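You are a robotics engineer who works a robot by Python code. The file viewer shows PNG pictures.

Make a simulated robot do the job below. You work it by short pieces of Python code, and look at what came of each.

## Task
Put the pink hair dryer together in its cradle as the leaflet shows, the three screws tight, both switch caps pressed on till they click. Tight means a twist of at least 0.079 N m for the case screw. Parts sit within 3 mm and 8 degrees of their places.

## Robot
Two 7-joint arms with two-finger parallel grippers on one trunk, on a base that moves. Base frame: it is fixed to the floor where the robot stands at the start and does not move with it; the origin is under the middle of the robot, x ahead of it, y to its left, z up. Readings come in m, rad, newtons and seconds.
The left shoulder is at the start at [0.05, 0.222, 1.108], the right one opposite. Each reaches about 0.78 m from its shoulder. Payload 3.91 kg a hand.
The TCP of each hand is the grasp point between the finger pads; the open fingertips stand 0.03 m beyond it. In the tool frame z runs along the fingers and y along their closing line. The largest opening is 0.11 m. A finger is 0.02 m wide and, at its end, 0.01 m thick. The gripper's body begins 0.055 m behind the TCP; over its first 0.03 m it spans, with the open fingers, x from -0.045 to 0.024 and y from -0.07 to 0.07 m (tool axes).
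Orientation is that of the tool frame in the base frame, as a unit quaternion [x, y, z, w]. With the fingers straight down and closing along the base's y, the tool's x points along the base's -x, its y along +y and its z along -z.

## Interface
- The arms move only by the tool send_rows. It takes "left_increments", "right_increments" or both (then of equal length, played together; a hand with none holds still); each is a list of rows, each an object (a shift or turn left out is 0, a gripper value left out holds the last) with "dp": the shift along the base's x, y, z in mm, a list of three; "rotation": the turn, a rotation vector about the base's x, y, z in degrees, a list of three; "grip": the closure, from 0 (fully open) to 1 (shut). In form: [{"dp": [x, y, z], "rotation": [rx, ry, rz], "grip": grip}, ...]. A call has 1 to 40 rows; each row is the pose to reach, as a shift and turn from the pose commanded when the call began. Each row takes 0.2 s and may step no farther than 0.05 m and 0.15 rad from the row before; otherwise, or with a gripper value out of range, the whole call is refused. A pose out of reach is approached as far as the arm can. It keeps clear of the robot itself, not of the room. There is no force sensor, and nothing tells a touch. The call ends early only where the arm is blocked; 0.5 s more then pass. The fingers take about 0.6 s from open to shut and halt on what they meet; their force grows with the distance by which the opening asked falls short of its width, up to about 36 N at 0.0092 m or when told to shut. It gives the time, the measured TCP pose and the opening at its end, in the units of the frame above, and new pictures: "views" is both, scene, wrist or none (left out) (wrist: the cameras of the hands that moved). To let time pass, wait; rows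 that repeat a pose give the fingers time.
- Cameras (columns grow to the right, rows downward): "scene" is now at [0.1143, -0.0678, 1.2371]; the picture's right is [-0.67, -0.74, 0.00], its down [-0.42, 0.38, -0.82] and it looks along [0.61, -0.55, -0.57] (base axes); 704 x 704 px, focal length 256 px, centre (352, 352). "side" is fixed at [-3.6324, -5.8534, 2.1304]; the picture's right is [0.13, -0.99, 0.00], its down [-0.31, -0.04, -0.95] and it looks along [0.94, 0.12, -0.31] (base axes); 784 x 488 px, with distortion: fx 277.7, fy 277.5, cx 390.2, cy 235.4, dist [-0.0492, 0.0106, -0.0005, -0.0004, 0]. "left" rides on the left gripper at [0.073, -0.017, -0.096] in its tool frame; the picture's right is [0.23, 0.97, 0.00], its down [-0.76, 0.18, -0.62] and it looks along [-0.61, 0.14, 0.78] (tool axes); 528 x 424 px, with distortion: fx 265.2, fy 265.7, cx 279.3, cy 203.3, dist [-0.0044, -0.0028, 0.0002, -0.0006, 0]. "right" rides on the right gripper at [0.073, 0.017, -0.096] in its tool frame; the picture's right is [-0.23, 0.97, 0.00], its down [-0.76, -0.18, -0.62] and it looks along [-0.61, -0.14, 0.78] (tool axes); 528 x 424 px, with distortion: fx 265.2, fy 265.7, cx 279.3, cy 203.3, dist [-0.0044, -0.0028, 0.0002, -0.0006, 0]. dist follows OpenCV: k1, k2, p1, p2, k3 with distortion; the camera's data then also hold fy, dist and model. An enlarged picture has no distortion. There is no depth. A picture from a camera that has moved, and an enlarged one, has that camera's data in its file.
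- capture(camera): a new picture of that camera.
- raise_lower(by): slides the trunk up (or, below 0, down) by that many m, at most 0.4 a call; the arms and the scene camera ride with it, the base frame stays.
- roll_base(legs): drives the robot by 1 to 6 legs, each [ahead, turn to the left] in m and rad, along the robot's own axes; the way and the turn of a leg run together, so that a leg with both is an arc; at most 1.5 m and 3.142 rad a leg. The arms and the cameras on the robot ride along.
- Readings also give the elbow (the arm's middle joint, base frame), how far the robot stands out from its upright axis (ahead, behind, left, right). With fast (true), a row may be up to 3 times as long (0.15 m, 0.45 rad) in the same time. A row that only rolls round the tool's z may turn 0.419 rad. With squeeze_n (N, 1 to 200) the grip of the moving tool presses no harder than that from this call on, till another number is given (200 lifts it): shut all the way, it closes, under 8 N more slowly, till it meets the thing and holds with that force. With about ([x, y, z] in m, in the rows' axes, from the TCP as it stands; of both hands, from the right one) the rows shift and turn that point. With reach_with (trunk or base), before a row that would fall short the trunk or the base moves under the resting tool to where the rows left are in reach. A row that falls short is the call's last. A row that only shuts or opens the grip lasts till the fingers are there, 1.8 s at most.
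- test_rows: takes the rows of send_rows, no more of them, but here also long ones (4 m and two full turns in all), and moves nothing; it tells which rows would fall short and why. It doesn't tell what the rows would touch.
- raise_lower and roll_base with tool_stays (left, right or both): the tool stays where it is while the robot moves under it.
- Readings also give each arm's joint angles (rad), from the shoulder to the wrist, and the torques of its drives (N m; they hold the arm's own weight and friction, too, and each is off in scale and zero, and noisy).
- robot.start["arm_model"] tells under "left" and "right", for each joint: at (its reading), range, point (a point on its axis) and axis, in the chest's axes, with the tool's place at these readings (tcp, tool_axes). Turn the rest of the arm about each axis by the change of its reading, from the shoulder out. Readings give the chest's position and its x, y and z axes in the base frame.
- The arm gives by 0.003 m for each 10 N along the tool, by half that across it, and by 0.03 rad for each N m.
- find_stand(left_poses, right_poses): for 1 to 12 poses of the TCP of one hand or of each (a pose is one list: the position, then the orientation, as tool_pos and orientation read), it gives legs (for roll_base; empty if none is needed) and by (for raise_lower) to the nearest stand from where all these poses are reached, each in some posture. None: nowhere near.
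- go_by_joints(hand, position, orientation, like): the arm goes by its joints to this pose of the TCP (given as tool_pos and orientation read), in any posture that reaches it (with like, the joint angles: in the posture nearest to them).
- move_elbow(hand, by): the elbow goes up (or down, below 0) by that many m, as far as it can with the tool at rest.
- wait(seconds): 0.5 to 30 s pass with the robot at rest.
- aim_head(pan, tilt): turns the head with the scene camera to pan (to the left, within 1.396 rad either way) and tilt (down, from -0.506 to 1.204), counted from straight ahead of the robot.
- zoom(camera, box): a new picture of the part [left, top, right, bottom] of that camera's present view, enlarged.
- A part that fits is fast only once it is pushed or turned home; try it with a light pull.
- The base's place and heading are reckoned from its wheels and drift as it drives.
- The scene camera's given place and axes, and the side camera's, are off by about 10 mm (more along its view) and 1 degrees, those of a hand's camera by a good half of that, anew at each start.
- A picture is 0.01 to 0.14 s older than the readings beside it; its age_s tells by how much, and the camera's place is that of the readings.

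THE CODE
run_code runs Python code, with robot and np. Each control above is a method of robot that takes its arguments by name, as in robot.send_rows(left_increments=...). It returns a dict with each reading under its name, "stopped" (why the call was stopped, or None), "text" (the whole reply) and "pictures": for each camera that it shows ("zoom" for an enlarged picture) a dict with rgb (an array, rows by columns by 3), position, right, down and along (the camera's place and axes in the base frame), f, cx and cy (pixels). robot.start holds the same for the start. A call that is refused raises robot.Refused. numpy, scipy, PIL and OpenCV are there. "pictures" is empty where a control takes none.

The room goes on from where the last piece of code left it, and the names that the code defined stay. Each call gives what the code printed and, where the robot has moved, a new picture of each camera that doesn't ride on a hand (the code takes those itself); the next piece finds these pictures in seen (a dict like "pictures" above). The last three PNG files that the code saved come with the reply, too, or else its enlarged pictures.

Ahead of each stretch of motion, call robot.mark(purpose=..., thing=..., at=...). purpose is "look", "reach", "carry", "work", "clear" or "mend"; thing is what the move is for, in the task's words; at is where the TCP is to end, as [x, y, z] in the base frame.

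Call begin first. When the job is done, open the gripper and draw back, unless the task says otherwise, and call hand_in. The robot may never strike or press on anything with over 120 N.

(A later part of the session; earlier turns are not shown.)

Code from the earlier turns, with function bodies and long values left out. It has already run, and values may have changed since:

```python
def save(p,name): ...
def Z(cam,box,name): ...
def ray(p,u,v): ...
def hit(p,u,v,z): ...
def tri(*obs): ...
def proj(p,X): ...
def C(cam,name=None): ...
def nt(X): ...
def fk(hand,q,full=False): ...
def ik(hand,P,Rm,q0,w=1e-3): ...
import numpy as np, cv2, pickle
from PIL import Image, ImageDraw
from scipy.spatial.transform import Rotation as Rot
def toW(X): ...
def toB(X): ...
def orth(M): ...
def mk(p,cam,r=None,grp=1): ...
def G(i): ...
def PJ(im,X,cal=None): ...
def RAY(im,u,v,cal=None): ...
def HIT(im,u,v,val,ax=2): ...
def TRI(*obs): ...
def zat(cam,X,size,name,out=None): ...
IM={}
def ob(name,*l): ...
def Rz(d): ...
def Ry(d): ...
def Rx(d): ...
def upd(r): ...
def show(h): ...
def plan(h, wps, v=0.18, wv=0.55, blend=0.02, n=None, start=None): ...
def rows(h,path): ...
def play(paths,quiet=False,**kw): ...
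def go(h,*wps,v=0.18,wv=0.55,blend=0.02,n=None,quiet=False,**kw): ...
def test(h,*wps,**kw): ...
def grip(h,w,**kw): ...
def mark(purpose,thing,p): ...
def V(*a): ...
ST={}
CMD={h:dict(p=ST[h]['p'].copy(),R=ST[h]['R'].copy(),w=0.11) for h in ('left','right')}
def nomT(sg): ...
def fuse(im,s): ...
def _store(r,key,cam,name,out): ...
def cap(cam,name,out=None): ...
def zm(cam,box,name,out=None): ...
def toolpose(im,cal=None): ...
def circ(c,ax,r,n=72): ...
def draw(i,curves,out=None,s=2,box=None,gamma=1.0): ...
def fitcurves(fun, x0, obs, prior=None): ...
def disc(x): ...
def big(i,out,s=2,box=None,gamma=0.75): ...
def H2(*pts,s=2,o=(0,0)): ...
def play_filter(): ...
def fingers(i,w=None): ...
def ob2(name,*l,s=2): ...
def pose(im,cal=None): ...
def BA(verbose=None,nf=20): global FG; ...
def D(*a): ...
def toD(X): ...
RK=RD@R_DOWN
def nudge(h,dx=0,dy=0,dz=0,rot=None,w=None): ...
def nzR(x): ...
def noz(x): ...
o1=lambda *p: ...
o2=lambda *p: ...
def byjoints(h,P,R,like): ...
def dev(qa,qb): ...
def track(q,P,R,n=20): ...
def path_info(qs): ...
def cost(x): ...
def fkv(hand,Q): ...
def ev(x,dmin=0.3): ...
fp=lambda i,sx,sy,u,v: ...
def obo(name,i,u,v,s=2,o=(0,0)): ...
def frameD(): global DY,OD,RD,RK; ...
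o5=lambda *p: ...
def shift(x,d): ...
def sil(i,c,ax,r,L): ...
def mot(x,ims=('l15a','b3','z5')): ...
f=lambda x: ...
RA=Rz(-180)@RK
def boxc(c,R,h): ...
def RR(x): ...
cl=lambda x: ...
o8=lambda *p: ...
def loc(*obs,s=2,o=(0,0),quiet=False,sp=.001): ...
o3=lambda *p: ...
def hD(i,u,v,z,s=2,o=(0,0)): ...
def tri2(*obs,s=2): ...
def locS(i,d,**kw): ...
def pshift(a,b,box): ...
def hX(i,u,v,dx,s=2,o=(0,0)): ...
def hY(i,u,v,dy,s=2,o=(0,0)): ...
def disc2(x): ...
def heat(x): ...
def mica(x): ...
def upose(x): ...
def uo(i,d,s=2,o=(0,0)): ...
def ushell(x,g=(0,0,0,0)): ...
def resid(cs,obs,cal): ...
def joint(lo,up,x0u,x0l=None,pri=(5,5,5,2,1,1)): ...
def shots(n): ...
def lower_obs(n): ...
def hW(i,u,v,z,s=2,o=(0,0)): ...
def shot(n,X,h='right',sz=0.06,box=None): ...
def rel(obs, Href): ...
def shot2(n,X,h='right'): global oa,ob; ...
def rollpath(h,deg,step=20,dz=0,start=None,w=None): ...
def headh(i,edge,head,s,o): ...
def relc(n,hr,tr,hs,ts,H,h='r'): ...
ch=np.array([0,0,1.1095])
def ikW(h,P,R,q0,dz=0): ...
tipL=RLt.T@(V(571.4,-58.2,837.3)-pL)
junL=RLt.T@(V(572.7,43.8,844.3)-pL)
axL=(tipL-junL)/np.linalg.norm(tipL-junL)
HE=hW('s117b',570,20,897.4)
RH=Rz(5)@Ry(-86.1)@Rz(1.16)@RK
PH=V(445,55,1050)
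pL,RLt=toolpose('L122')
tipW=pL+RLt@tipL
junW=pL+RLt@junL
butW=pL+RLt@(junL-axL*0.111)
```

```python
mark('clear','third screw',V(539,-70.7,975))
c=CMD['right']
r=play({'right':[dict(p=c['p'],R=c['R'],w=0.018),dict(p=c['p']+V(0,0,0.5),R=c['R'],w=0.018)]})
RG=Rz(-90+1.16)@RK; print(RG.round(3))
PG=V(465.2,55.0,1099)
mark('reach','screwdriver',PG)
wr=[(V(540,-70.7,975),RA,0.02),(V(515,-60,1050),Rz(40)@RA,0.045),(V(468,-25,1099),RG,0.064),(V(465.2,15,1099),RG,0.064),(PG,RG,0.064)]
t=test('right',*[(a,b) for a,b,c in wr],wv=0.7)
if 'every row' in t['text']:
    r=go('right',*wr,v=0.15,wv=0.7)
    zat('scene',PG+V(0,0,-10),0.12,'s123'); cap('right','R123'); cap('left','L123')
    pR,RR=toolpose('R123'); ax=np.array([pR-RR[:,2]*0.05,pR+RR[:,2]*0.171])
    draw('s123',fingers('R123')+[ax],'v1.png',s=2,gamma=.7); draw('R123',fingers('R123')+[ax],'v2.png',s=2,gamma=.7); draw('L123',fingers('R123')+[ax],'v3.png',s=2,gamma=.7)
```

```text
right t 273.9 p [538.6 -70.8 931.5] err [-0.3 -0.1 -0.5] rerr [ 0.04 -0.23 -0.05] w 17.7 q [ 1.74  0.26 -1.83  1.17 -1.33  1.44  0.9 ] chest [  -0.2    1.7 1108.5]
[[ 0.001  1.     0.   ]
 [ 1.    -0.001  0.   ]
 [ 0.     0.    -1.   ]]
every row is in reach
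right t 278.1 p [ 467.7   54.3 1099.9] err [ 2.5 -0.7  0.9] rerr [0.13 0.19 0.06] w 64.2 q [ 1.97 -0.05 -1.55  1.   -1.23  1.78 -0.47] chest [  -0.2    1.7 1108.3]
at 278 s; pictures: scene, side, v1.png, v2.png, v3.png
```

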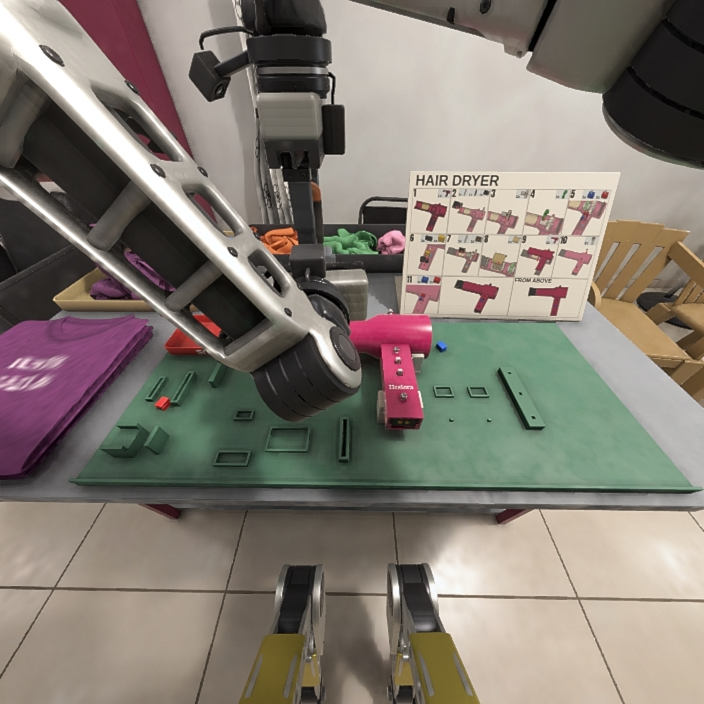

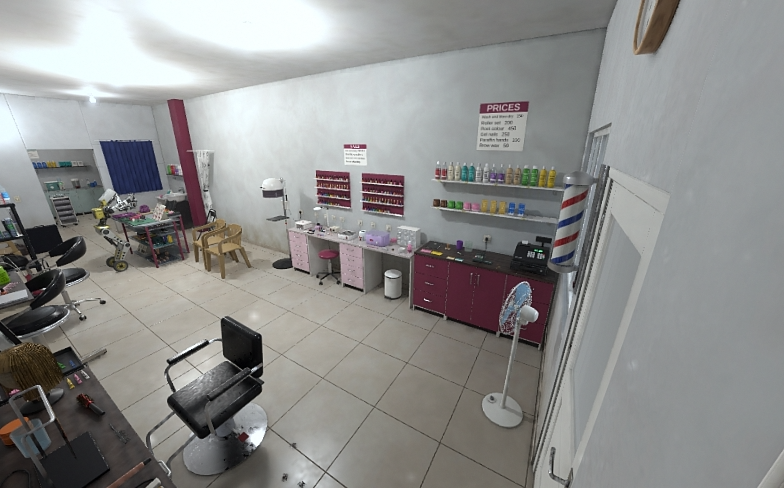

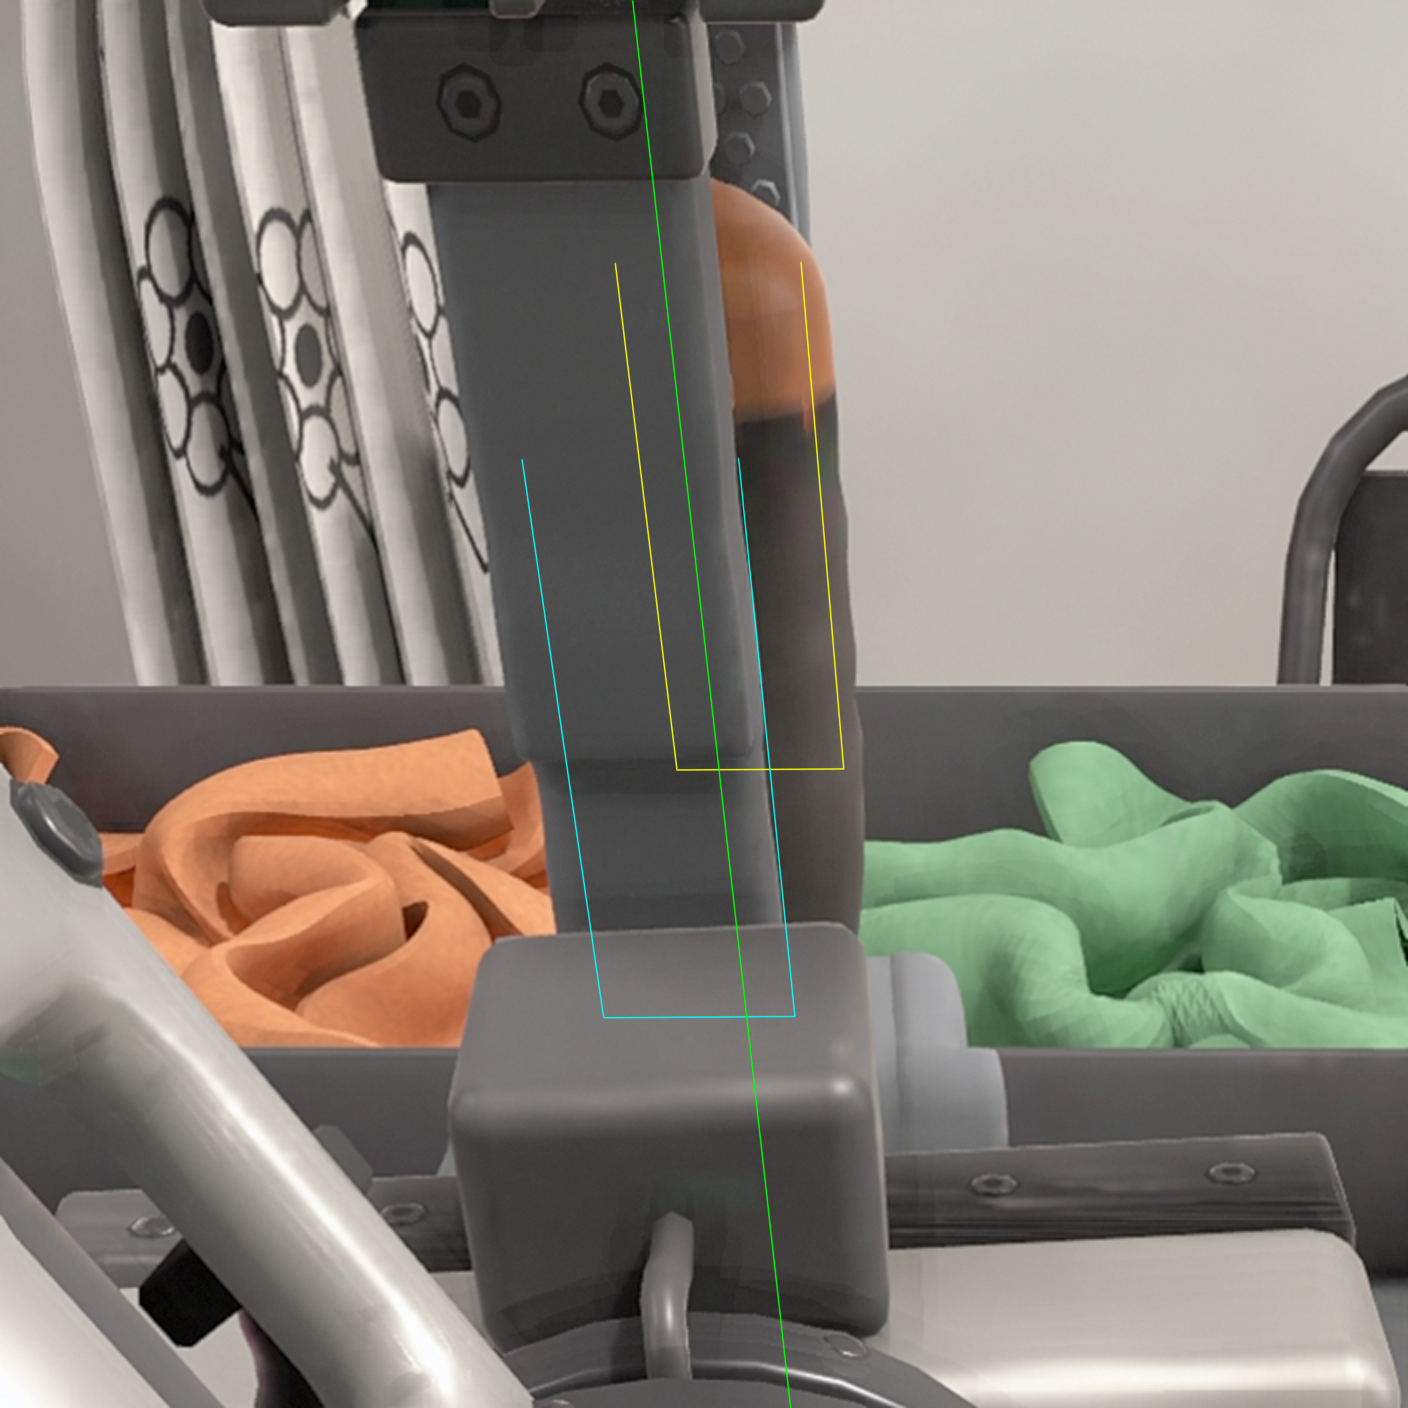

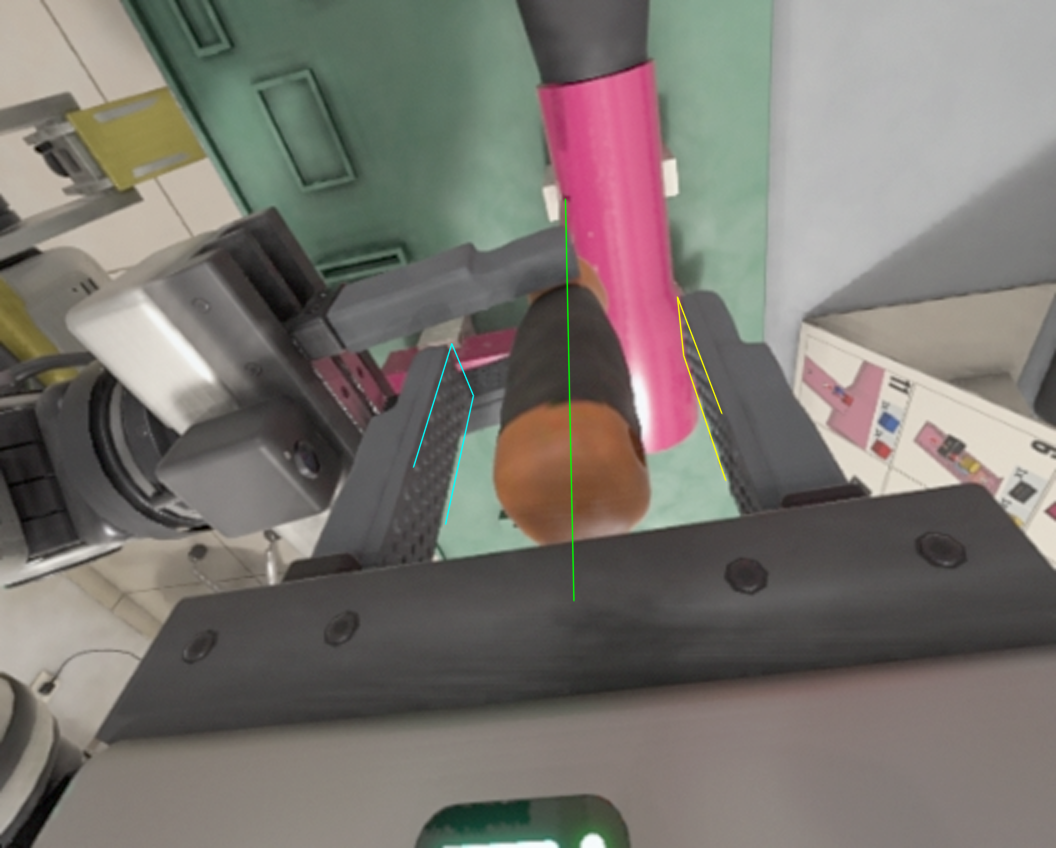

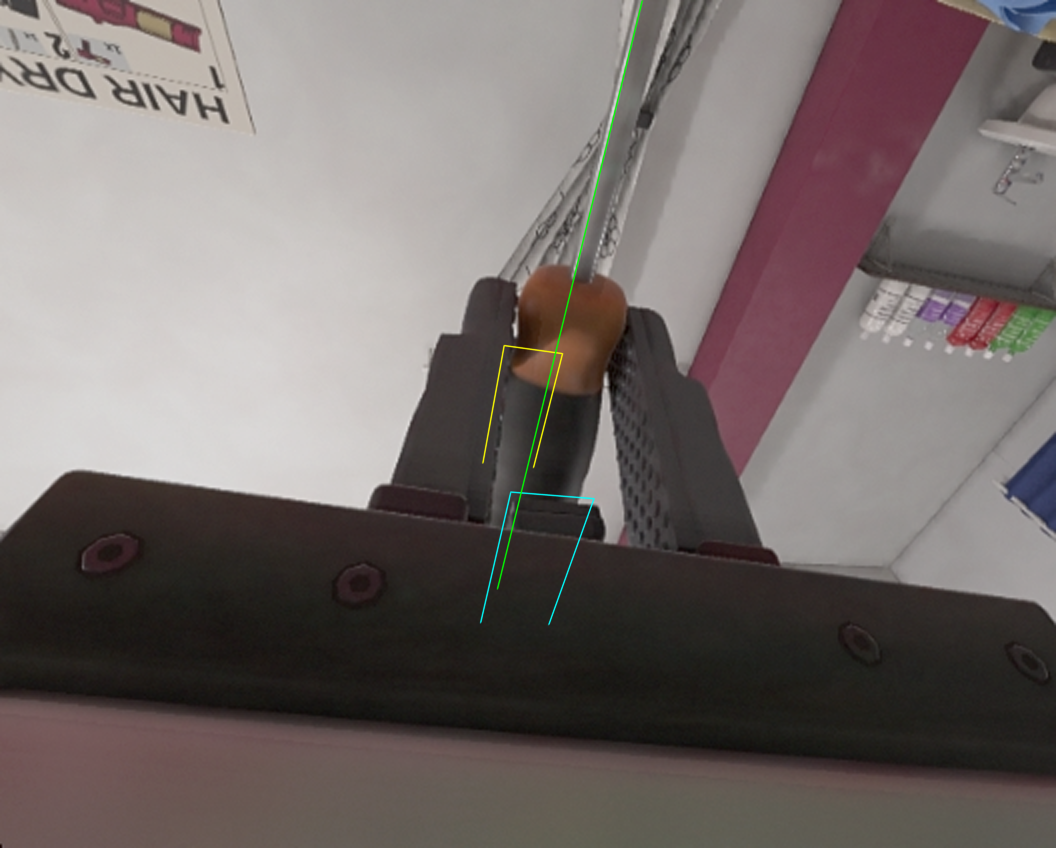

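```python
r=go('right',(PG+V(0,1.2,-2),RG,0.045),v=0.02)
r=grip('right',0.0,squeeze_n=200)
zat('left',junW,0.12,'l124'); print(pshift('l122','l124',[200,200,320,340]))
print(ST['right']['tq'],ST['left']['tq'])
HAND=dict(left=dict(CMD['left']),right=dict(CMD['right']))
cap('right','R124'); pR,RR=toolpose('R124'); ax=np.array([pR-RR[:,2]*0.05,pR+RR[:,2]*0.169])
draw('R124',fingers('R124')+[ax],'v1.png',s=2,gamma=.7); big('l124','v2.png',s=2)
```

```text
right t 278.8 p [ 466.1   56.1 1098.5] err [ 0.9 -0.1  1.5] rerr [0.13 0.19 0.06] w 44.9 q [ 1.96 -0.05 -1.55  1.01 -1.23  1.78 -0.47] chest [  -0.2    1.7 1108.3]
right t 279.9 p [ 466.1   56.  1098.3] err [ 0.9 -0.2  1.3] rerr [0.06 0.1  0.06] w 30.0 q [ 1.96 -0.05 -1.55  1.02 -1.23  1.78 -0.46] chest [  -0.2    1.7 1108.3]
(array([ 2.42, -0.63], dtype=float32), 0.935)
[13.77  1.35  4.41 -1.77  0.27  0.16 -0.06] [ 9.63  3.33  2.27 -2.47 -0.64  0.87 -0.06]
at 280 s; pictures: scene, side, v1.png, v2.png
```

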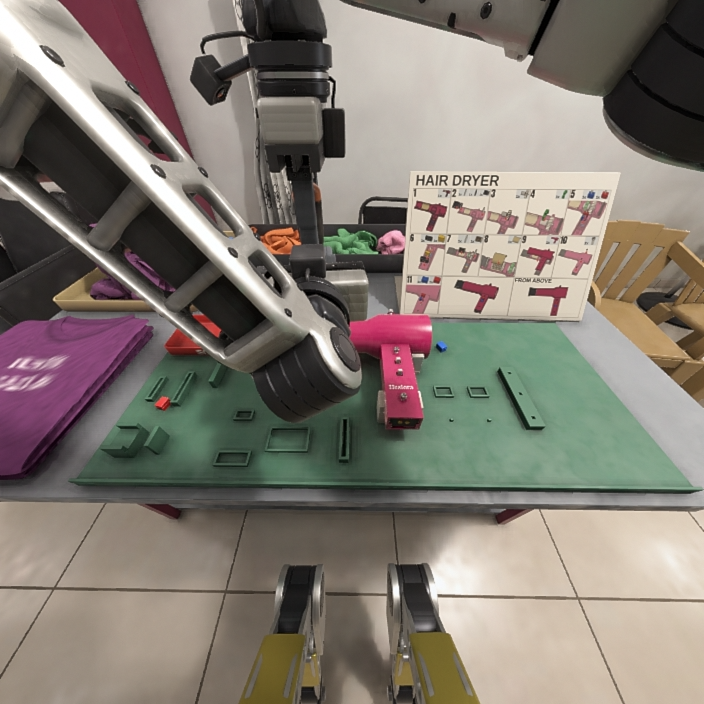

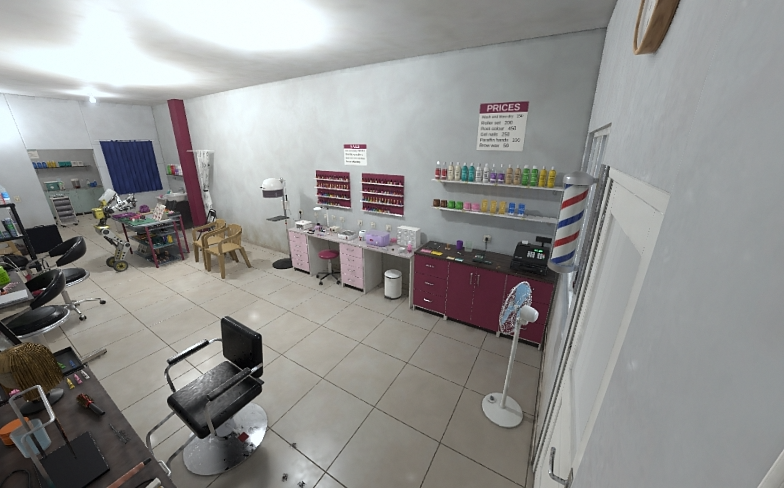

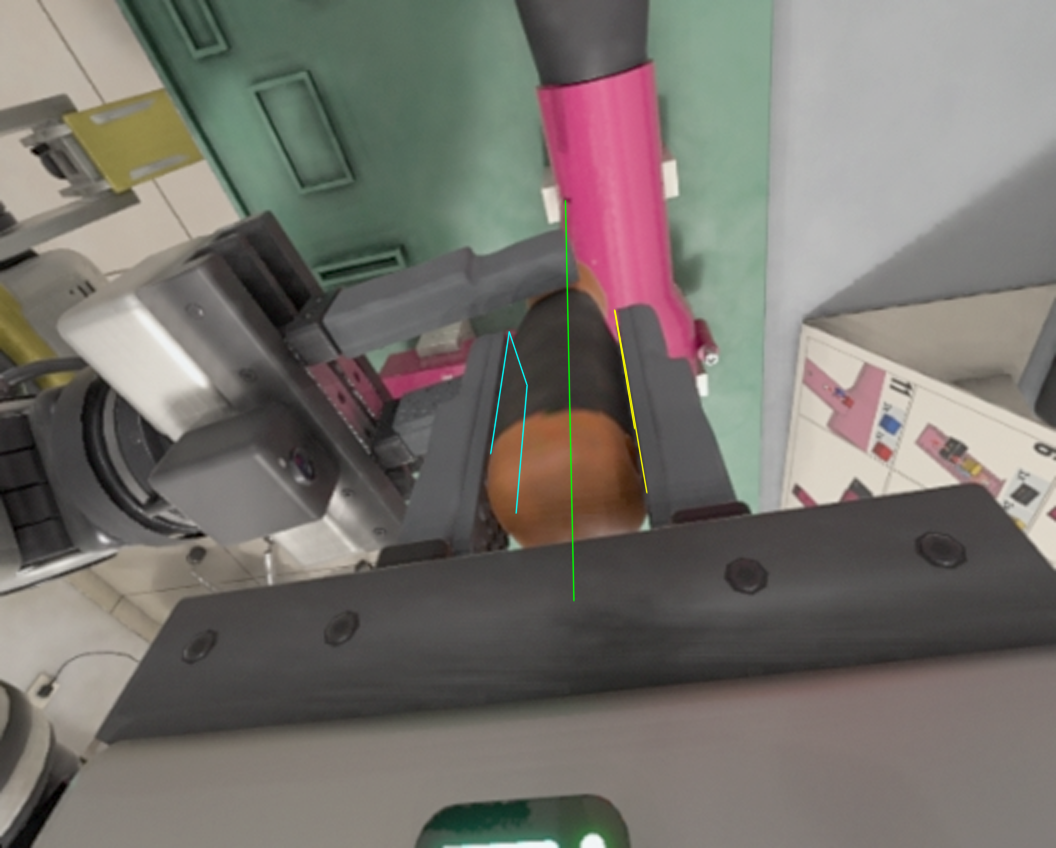

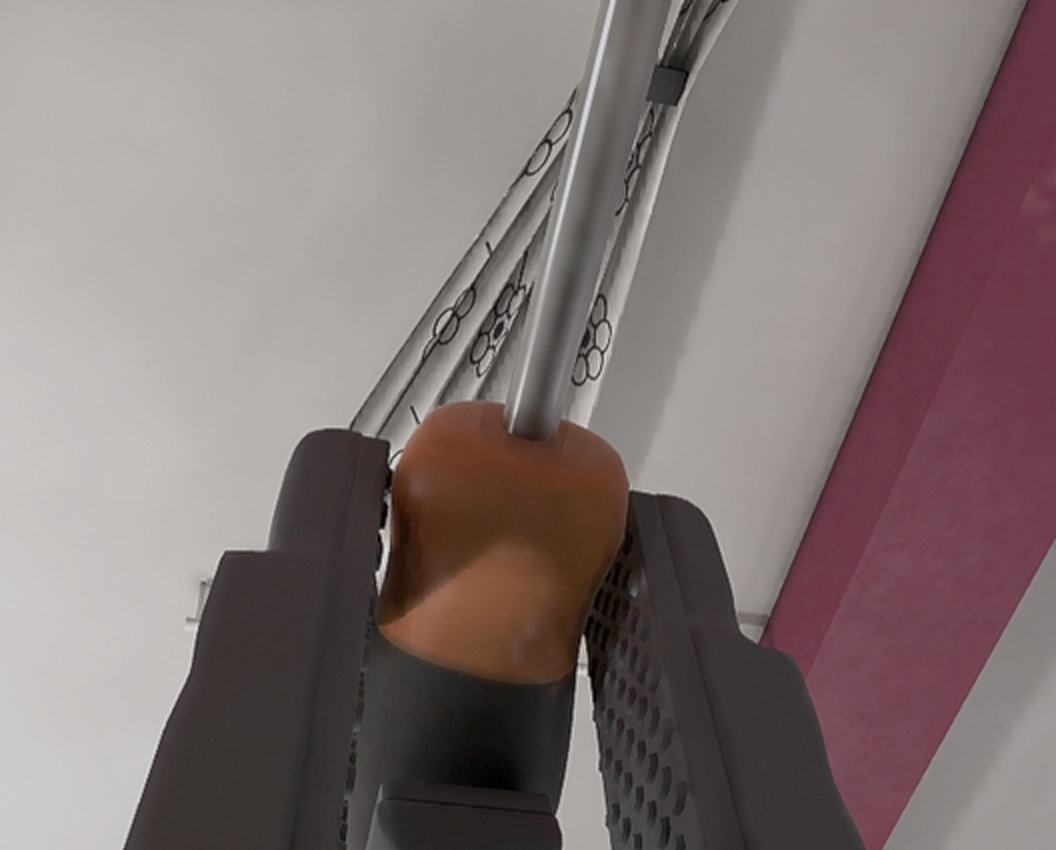

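```python
RS=Rz(-55)@Ry(-45)@Rz(1.16)@RK
PS=V(345,95,985)
def half(Ra,Rb,t): return Rot.from_rotvec(t*Rot.from_matrix(Rb@Ra.T).as_rotvec()).as_matrix()@Ra
wl=[(PH+RH[:,2]*-0.035,RH,0.06),(V(385,85,1020),half(RH,RS,0.35),0.04),(PS,RS,0.01)]
q=ST['left']['q']
for w_ in plan('left',wl,wv=0.7)[::2]:
    q,e=ik('left',w_['p']-ch,w_['R'],q); print(q.round(2),round(e,4),((w_['p']+w_['R']@V(0,0,30))*1e3).round(),((w_['p']+w_['R']@V(105,-17,-96))*1e3).round())
PC=V(360,-56,897.4)-RS@V(10,0,30); print(PC*1e3)
for w_ in plan('left',[(PC,RS,0)],start=dict(p=PS,R=RS,w=0))[::2]:
    q,e=ik('left',w_['p']-ch,w_['R'],q); print(q.round(2),round(e,4),((w_['p']+w_['R']@V(0,0,30))*1e3).round(),((w_['p']+w_['R']@V(105,-17,-96))*1e3).round())
t=test('left',*[(a,b) for a,b,c in wl],(PC,RS),wv=0.7)
```

```text
[ 2.28  0.   -2.31  2.3  -2.52  1.74 -0.58] 0.0 [ 470.   57. 1048.] [340.  29. 952.]
[ 2.28 -0.02 -2.25  2.37 -2.46  1.83 -0.55] 0.0 [ 441.   56. 1049.] [311.  28. 953.]
[ 2.11  0.28 -2.18  2.48 -2.72  1.72 -0.9 ] 0.0178 [ 423.   69. 1025.] [277.  78. 949.]
[ 1.93  0.66 -1.97  2.48 -2.7   1.33 -1.44] 0.0432 [ 406.   77. 1004.] [256. 123. 952.]
[ 2.05  0.92 -2.04  2.48 -2.41  0.83 -1.85] 0.0369 [387.  76. 987.] [246. 158. 962.]
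[ 2.07  1.04 -2.06  2.48 -2.04  0.68 -2.33] 0.0177 [367.  77. 971.] [246. 188. 973.]
[ 2.05  1.08 -2.03  2.48 -1.86  0.68 -2.55] 0.0064 [357.  78. 964.] [250. 202. 979.]
[351.8806 -44.4209 925.6843]
[ 2.01  1.05 -2.    2.48 -1.91  0.69 -2.5 ] 0.0057 [358.  71. 961.] [250. 195. 976.]
[ 1.84  0.84 -1.91  2.46 -2.2   0.78 -2.18] 0.0 [360.  22. 940.] [252. 146. 955.]
[ 1.71  0.59 -1.86  2.36 -2.36  0.87 -2.  ] 0.0 [363. -34. 916.] [255.  90. 931.]
[ 1.66  0.48 -1.85  2.29 -2.41  0.91 -1.95] 0.0 [364. -62. 904.] [257.  62. 919.]
left hand would fall short: row 4, 5, 6, 7, 8, 9, 10, 11, 12, 13, 14, 15 (row 4: joint 4 at its end (1 is at the shoulder); short by 0.007 m and 0.052 rad; another posture of the arm reaches the last pose; with reach_with the robot looks for a place from which the rows are in reach)
at 280 s; pictures: scene, side
```

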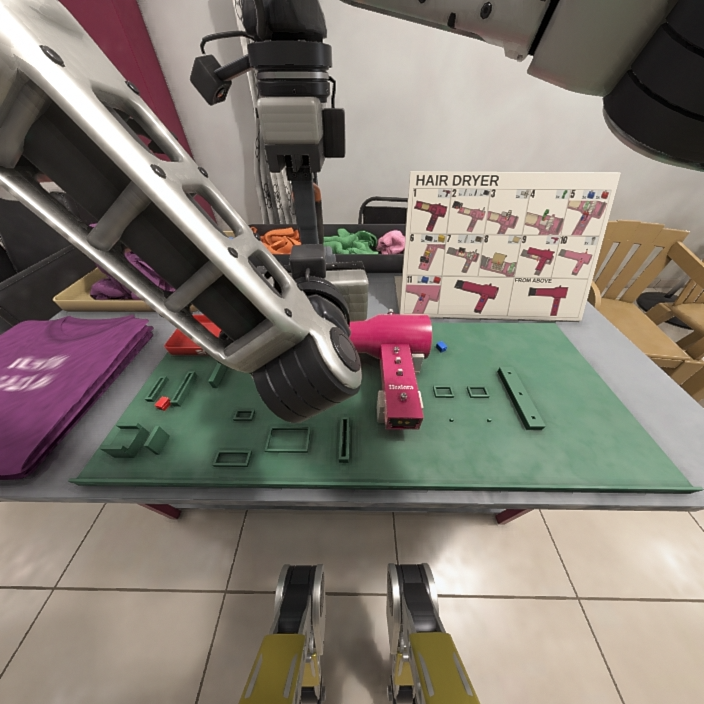

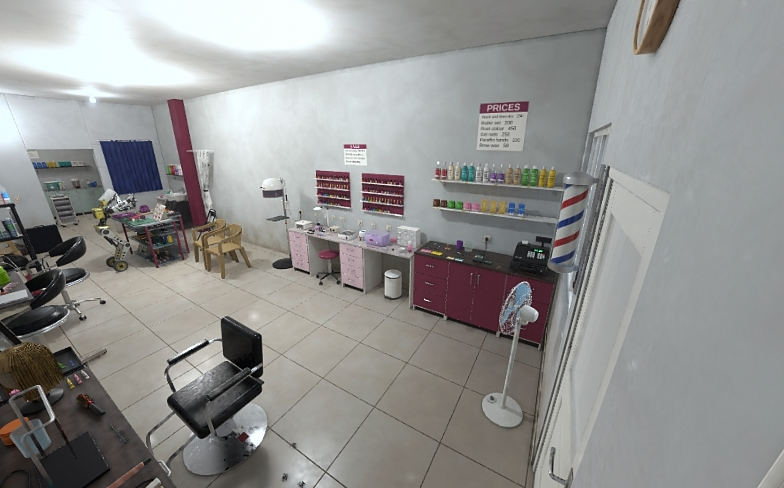

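```python
PS=V(392,40,965)
wl=[(PH+RH[:,2]*-0.022,RH,0.06),(V(418,52,1010),half(RH,RS,0.45),0.04),(PS,RS,0.012)]
t=test('left',*[(a,b) for a,b,c in wl],(PC,RS),wv=0.7)
def Ryaw(a): return Rz(a+1.16)@RK
H4=hW('s122b',716,1023,906.8); H1=hW('s122b',639,487,906.8); print(H4,H1)
wr=[(V(480,56,1100),RG,0.0),(V(478,-15,1110),Ryaw(-65),0.0),(V(400,-66,1110),Ryaw(0),0.0),(V(H4[0],H4[1],1095),Ryaw(55),0.0),(V(H4[0],H4[1],1083),Ryaw(55),0.0)]
t2=test('right',*[(a,b) for a,b,c in wr],wv=0.7)
if 'every row' in t['text'] and 'every row' in t2['text']:
    r=grip('left',0.06)
    mark('carry','screwdriver',V(H4[0],H4[1],1076))
    pr=plan('right',wr,v=0.16,wv=0.72)
    pl=plan('left',wl[:1],n=2); pl+=[pl[-1]]*3; pl+=plan('left',wl[1:],start=pl[-1],wv=0.6)
    n=max(len(pl),len(pr)); print(len(pl),len(pr)); pl+=[pl[-1]]*(n-len(pl)); pr+=[pr[-1]]*(n-len(pr))
    r=play({'right':pr,'left':pl})
    X=H4/1e3+V(0,0,3)
    zat('right',X,0.05,'r125'); big('r125','v1.png',s=4,box=[150,100,380,330])
    zat('scene',X,0.1,'s125'); big('s125','v2.png',s=5,box=[260,230,440,440])
    zat('left',X,0.05,'l125'); big('l125','v3.png',s=2)
```

```text
every row is in reach
[338.7612 -65.9632 906.8   ] [432.6283 -68.6264 906.8   ]
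every row is in reach
left t 280.7 p [ 444.4   53.7 1050.2] err [-0.6 -1.3  0.2] rerr [ 0.05 -0.19  0.11] w 59.5 q [ 2.28  0.   -2.31  2.28 -2.52  1.73 -0.59] chest [  -0.2    1.7 1108.3]
18 21
right t 285.4 p [ 339.5  -65.9 1083.9] err [0.7 0.1 0.9] rerr [0.02 0.16 0.01] w 30.0 q [ 1.92  0.49 -1.38  1.92 -1.15  1.78 -2.59] chest [  -0.2    1.6 1108.4]
left t 285.4 p [392.7  40.  965.8] err [ 0.7 -0.   0.8] rerr [-0.06 -0.04  0.13] w 12.8 q [ 2.36  0.52 -2.48  2.31 -2.48  0.29 -1.64] chest [  -0.2    1.6 1108.4]
at 285 s; pictures: scene, side, v1.png, v2.png, v3.png
```

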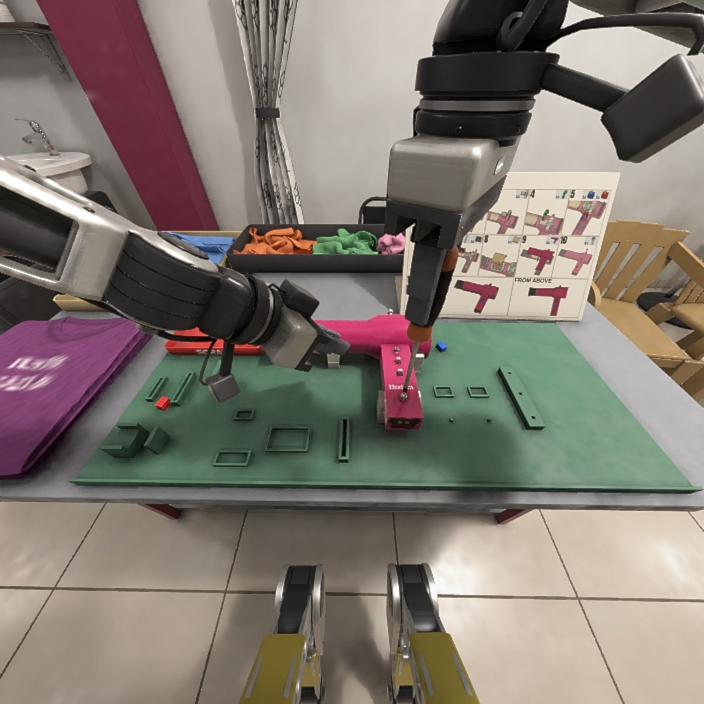

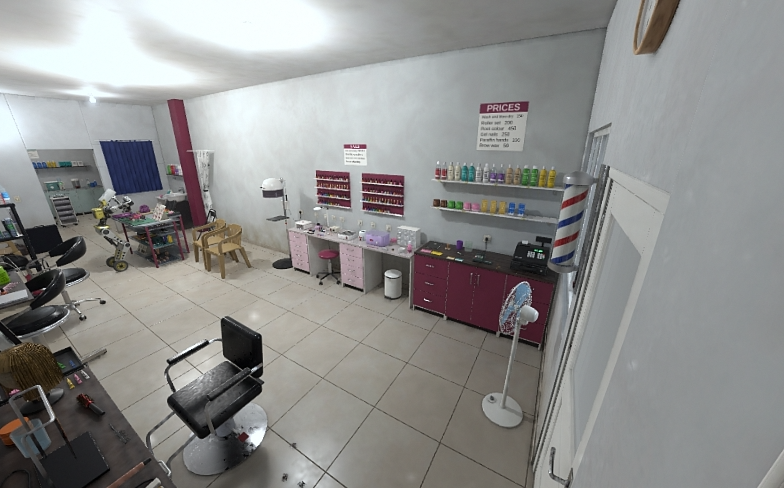

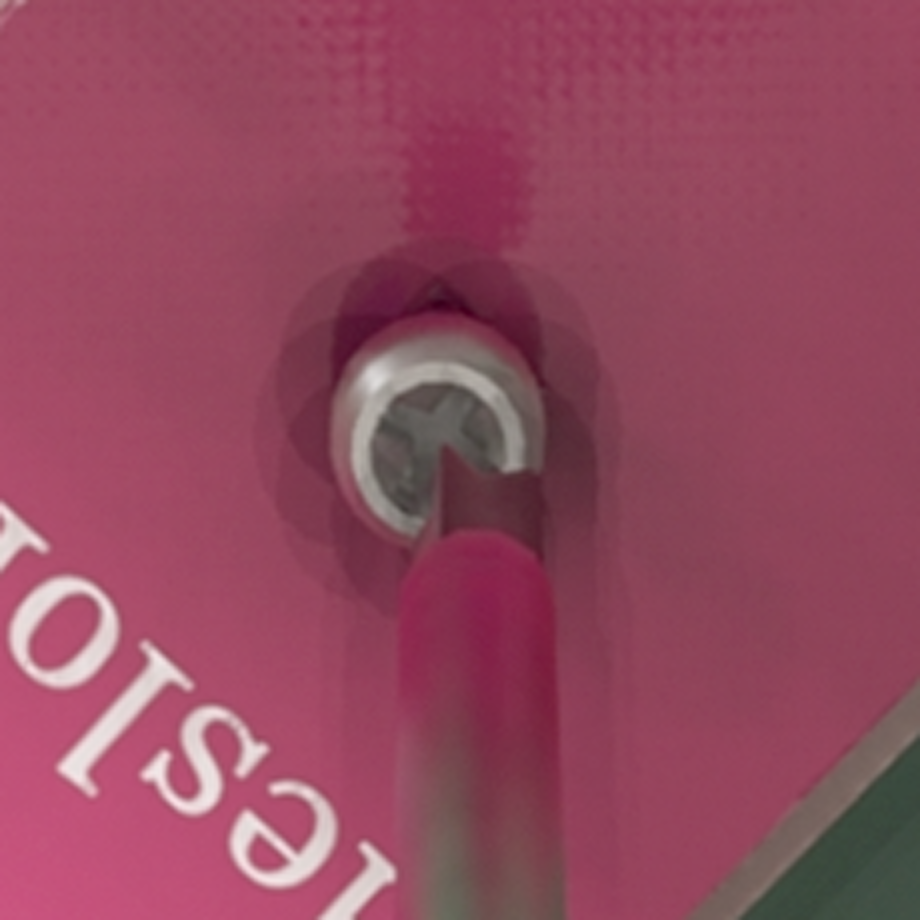

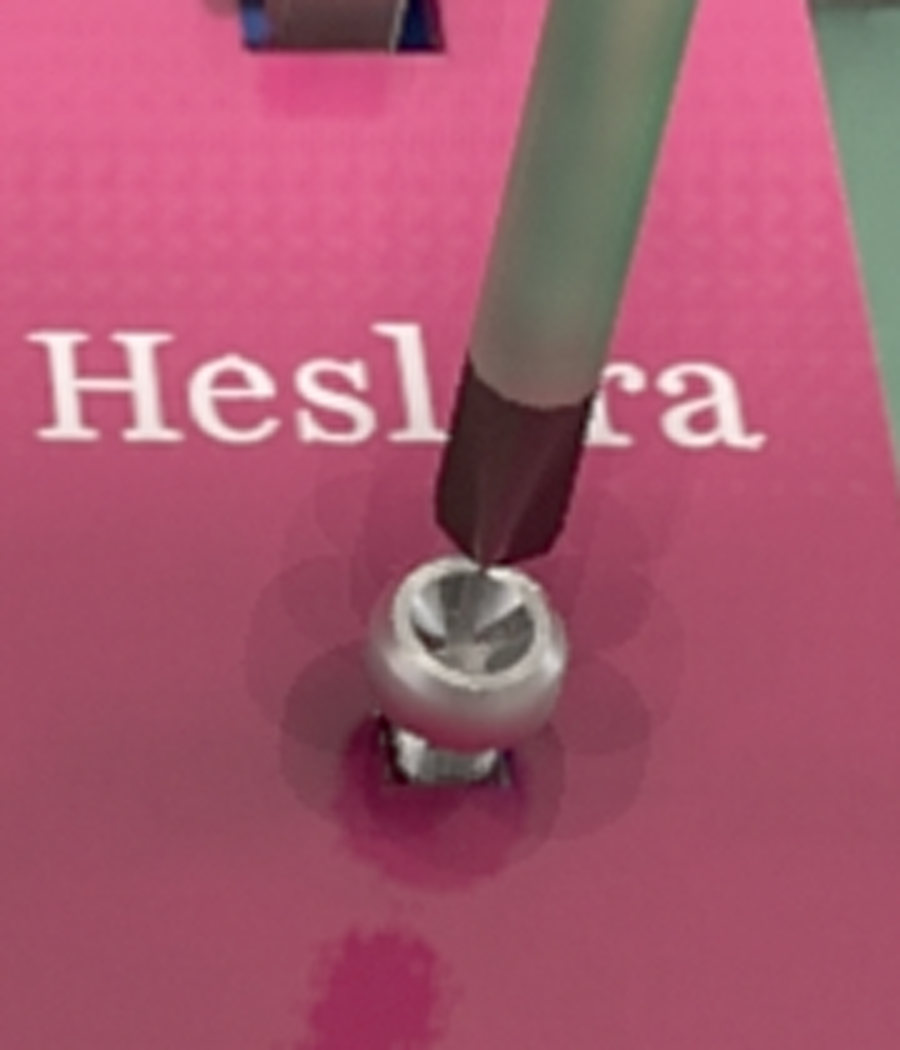

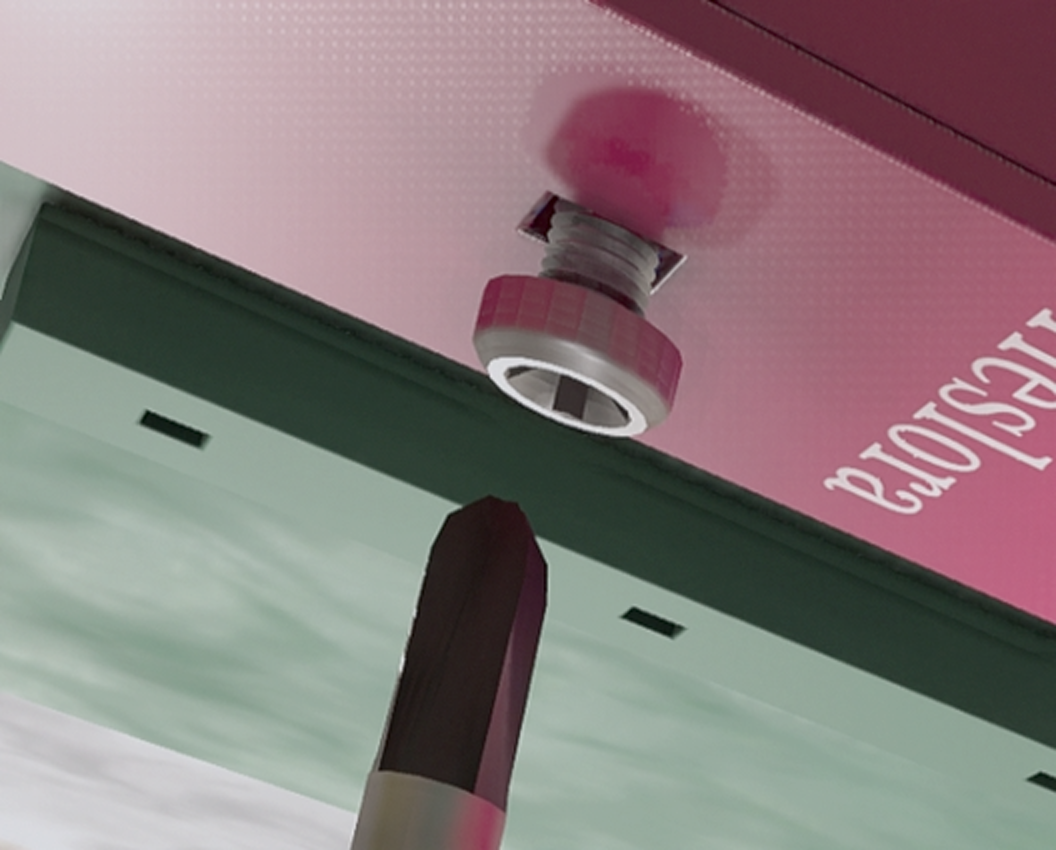

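```python
d=rel([('l125',(567,396),(495,503),2,(0,0)),('s125',(473,622),(492,548),5,(260,230))],H4/1e3); print('tip-head',d.round(2))
# tip in tool frame from the right camera
pR,RR=toolpose('r125')
for (u,v) in [(437,450),(474,535)]:
    uu,vv=H2((u,v),s=4,o=(150,100))[0]; o_,d_=RAY('r125',uu,vv); ot=RR.T@(o_-pR); dt=RR.T@d_
    for z in (0.170,0.177): print((u,v),((ot+dt*(z-ot[2])/dt[2])*1e3).round(2))
print(pR*1e3, IM['l125']['pos']*1e3, IM['l125']['f'], IM['r125']['f'])
draw('r125',[pR+RR@V(0,0,170.5),np.array([pR+RR@V(0,0,170.5),pR+RR@V(0,0,60)])],'v1.png',s=2,gamma=.7)
big('r125','v2.png',s=10,box=[220,170,310,260],gamma=0.5)
big('l125','v3.png',s=6,box=[160,220,310,424],gamma=0.4)
```

```text
tip-head [-1.82  0.47  7.23]
(437, 450) [  1.57  -0.66 170.  ]
(437, 450) [ -0.44  -1.1  177.  ]
(474, 535) [ -2.11   0.07 170.  ]
(474, 535) [ -4.23  -0.35 177.  ]
[ 339.6385  -65.946  1083.0512] [308.7888 128.492  981.8986] 1574.3 1588.2
at 285 s; pictures: v1.png, v2.png, v3.png
```

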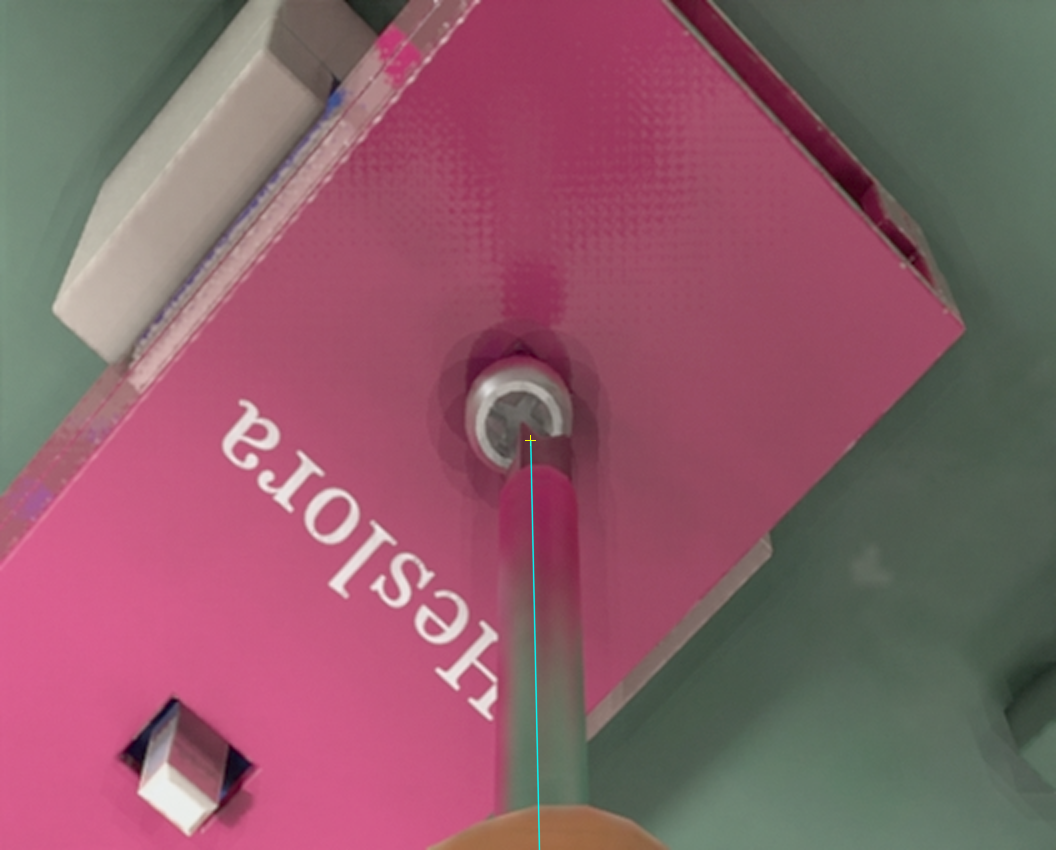

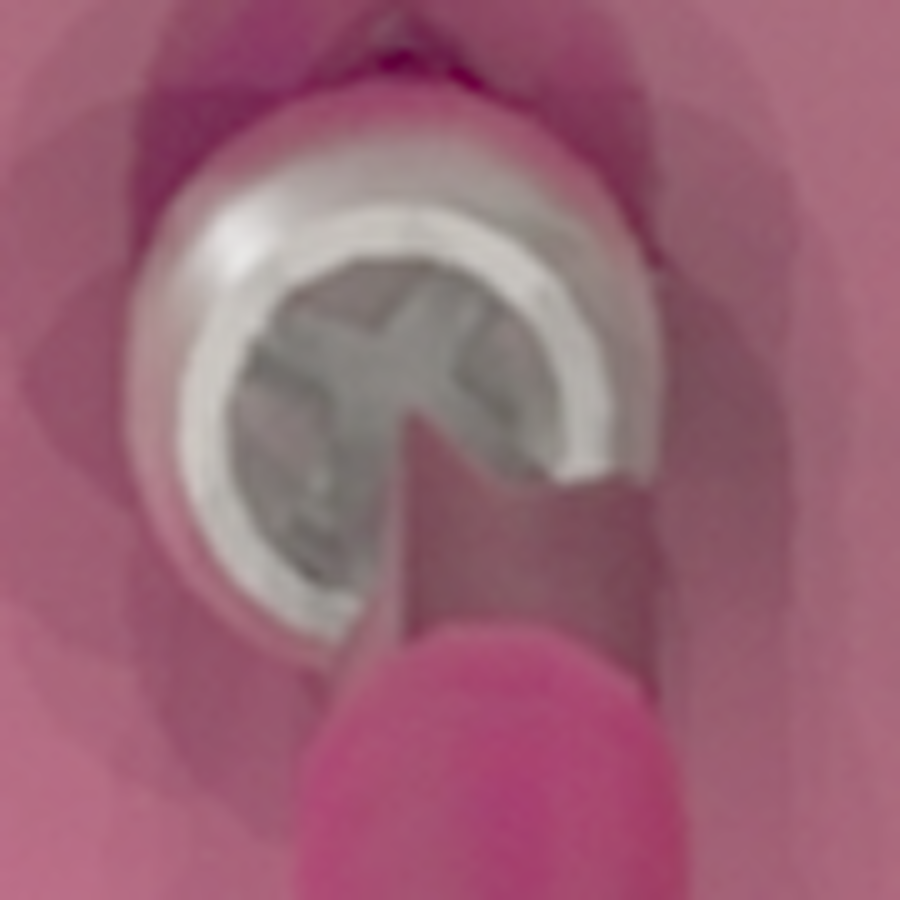

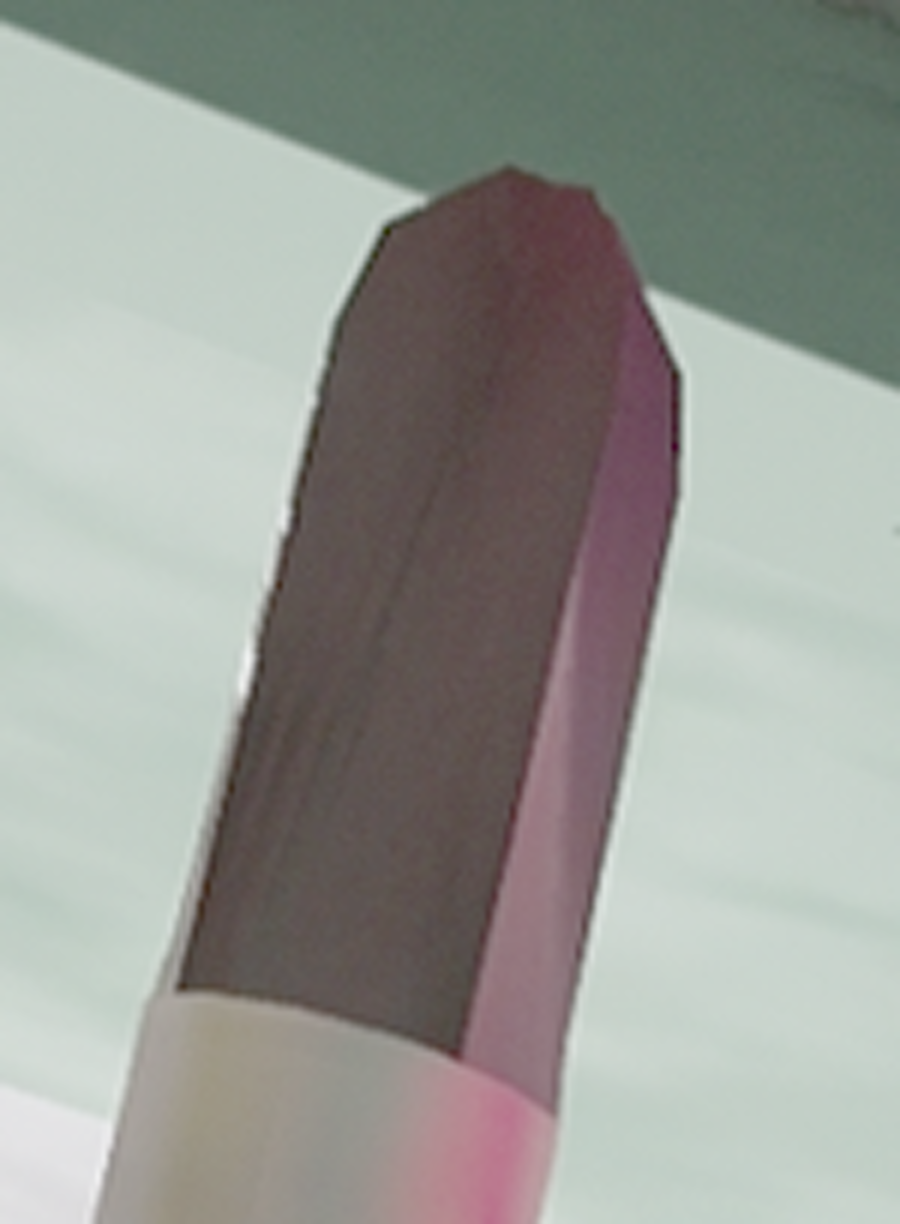

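```python
TIP=V(0.45,0.7,169)
def tp(P,yaw): R=Ryaw(yaw); return dict(p=np.array(P)-R@TIP,R=R,w=0.0)
c=CMD['right']; TC=c['p']+c['R']@TIP   # commanded tip
S4=TC-V(*d); print('commanded tip pos that meets the head centre',S4*1e3)
YAW=55.
def tpath(P0,y0,P1,y1,step=22,n=None,ease=True):
    n=n or max(int(np.ceil(abs(y1-y0)/step))+1,2)
    a=np.r_[0.5,np.ones(n-2),0.5] if (n>2 and ease) else np.ones(n); a=np.cumsum(a)/a.sum()
    return [tp(P0+(P1-P0)*t,y0+(y1-y0)*t) for t in a]
def views(n,H,out='v1.png',left=True):
    X=H/1e3; T=[]
    for cam,key,sz,hw,s in ([('left','l',0.05,(90,110),3)] if left else [])+[('scene','s',0.1,(45,55),6),('right','r',0.05,(54,66),5)]:
        zat(cam,X,sz,key+n); u,v=PJ(key+n,np.atleast_2d(X))[0]; b=[int(u)-hw[0],int(v)-hw[1],int(u)+hw[0],int(v)+hw[1]]
        CR[key+n]=(s,(b[0],b[1])); a=draw(key+n,[],None,s=s,box=b,gamma=0.65)
        T.append(a)
    Image.fromarray(np.hstack(T)).save(out)
CR={}
r=play({'right':tpath(TC,55,S4+V(0,0,1.2),-1,step=8)}); TC=S4+V(0,0,1.2); YAW=-1.
views('126',H4)
```

```text
commanded tip pos that meets the head centre [339.7543 -66.4014 906.7662]
right t 287.4 p [ 340.4  -66.5 1078. ] err [0.2 0.6 1. ] rerr [-0.04  0.23  0.09] w 30.0 q [ 2.01  0.51 -1.5   1.93 -1.11  1.69 -1.66] chest [   2.1    1.  1109.6]
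at 287 s; pictures: scene, side, v1.png
```

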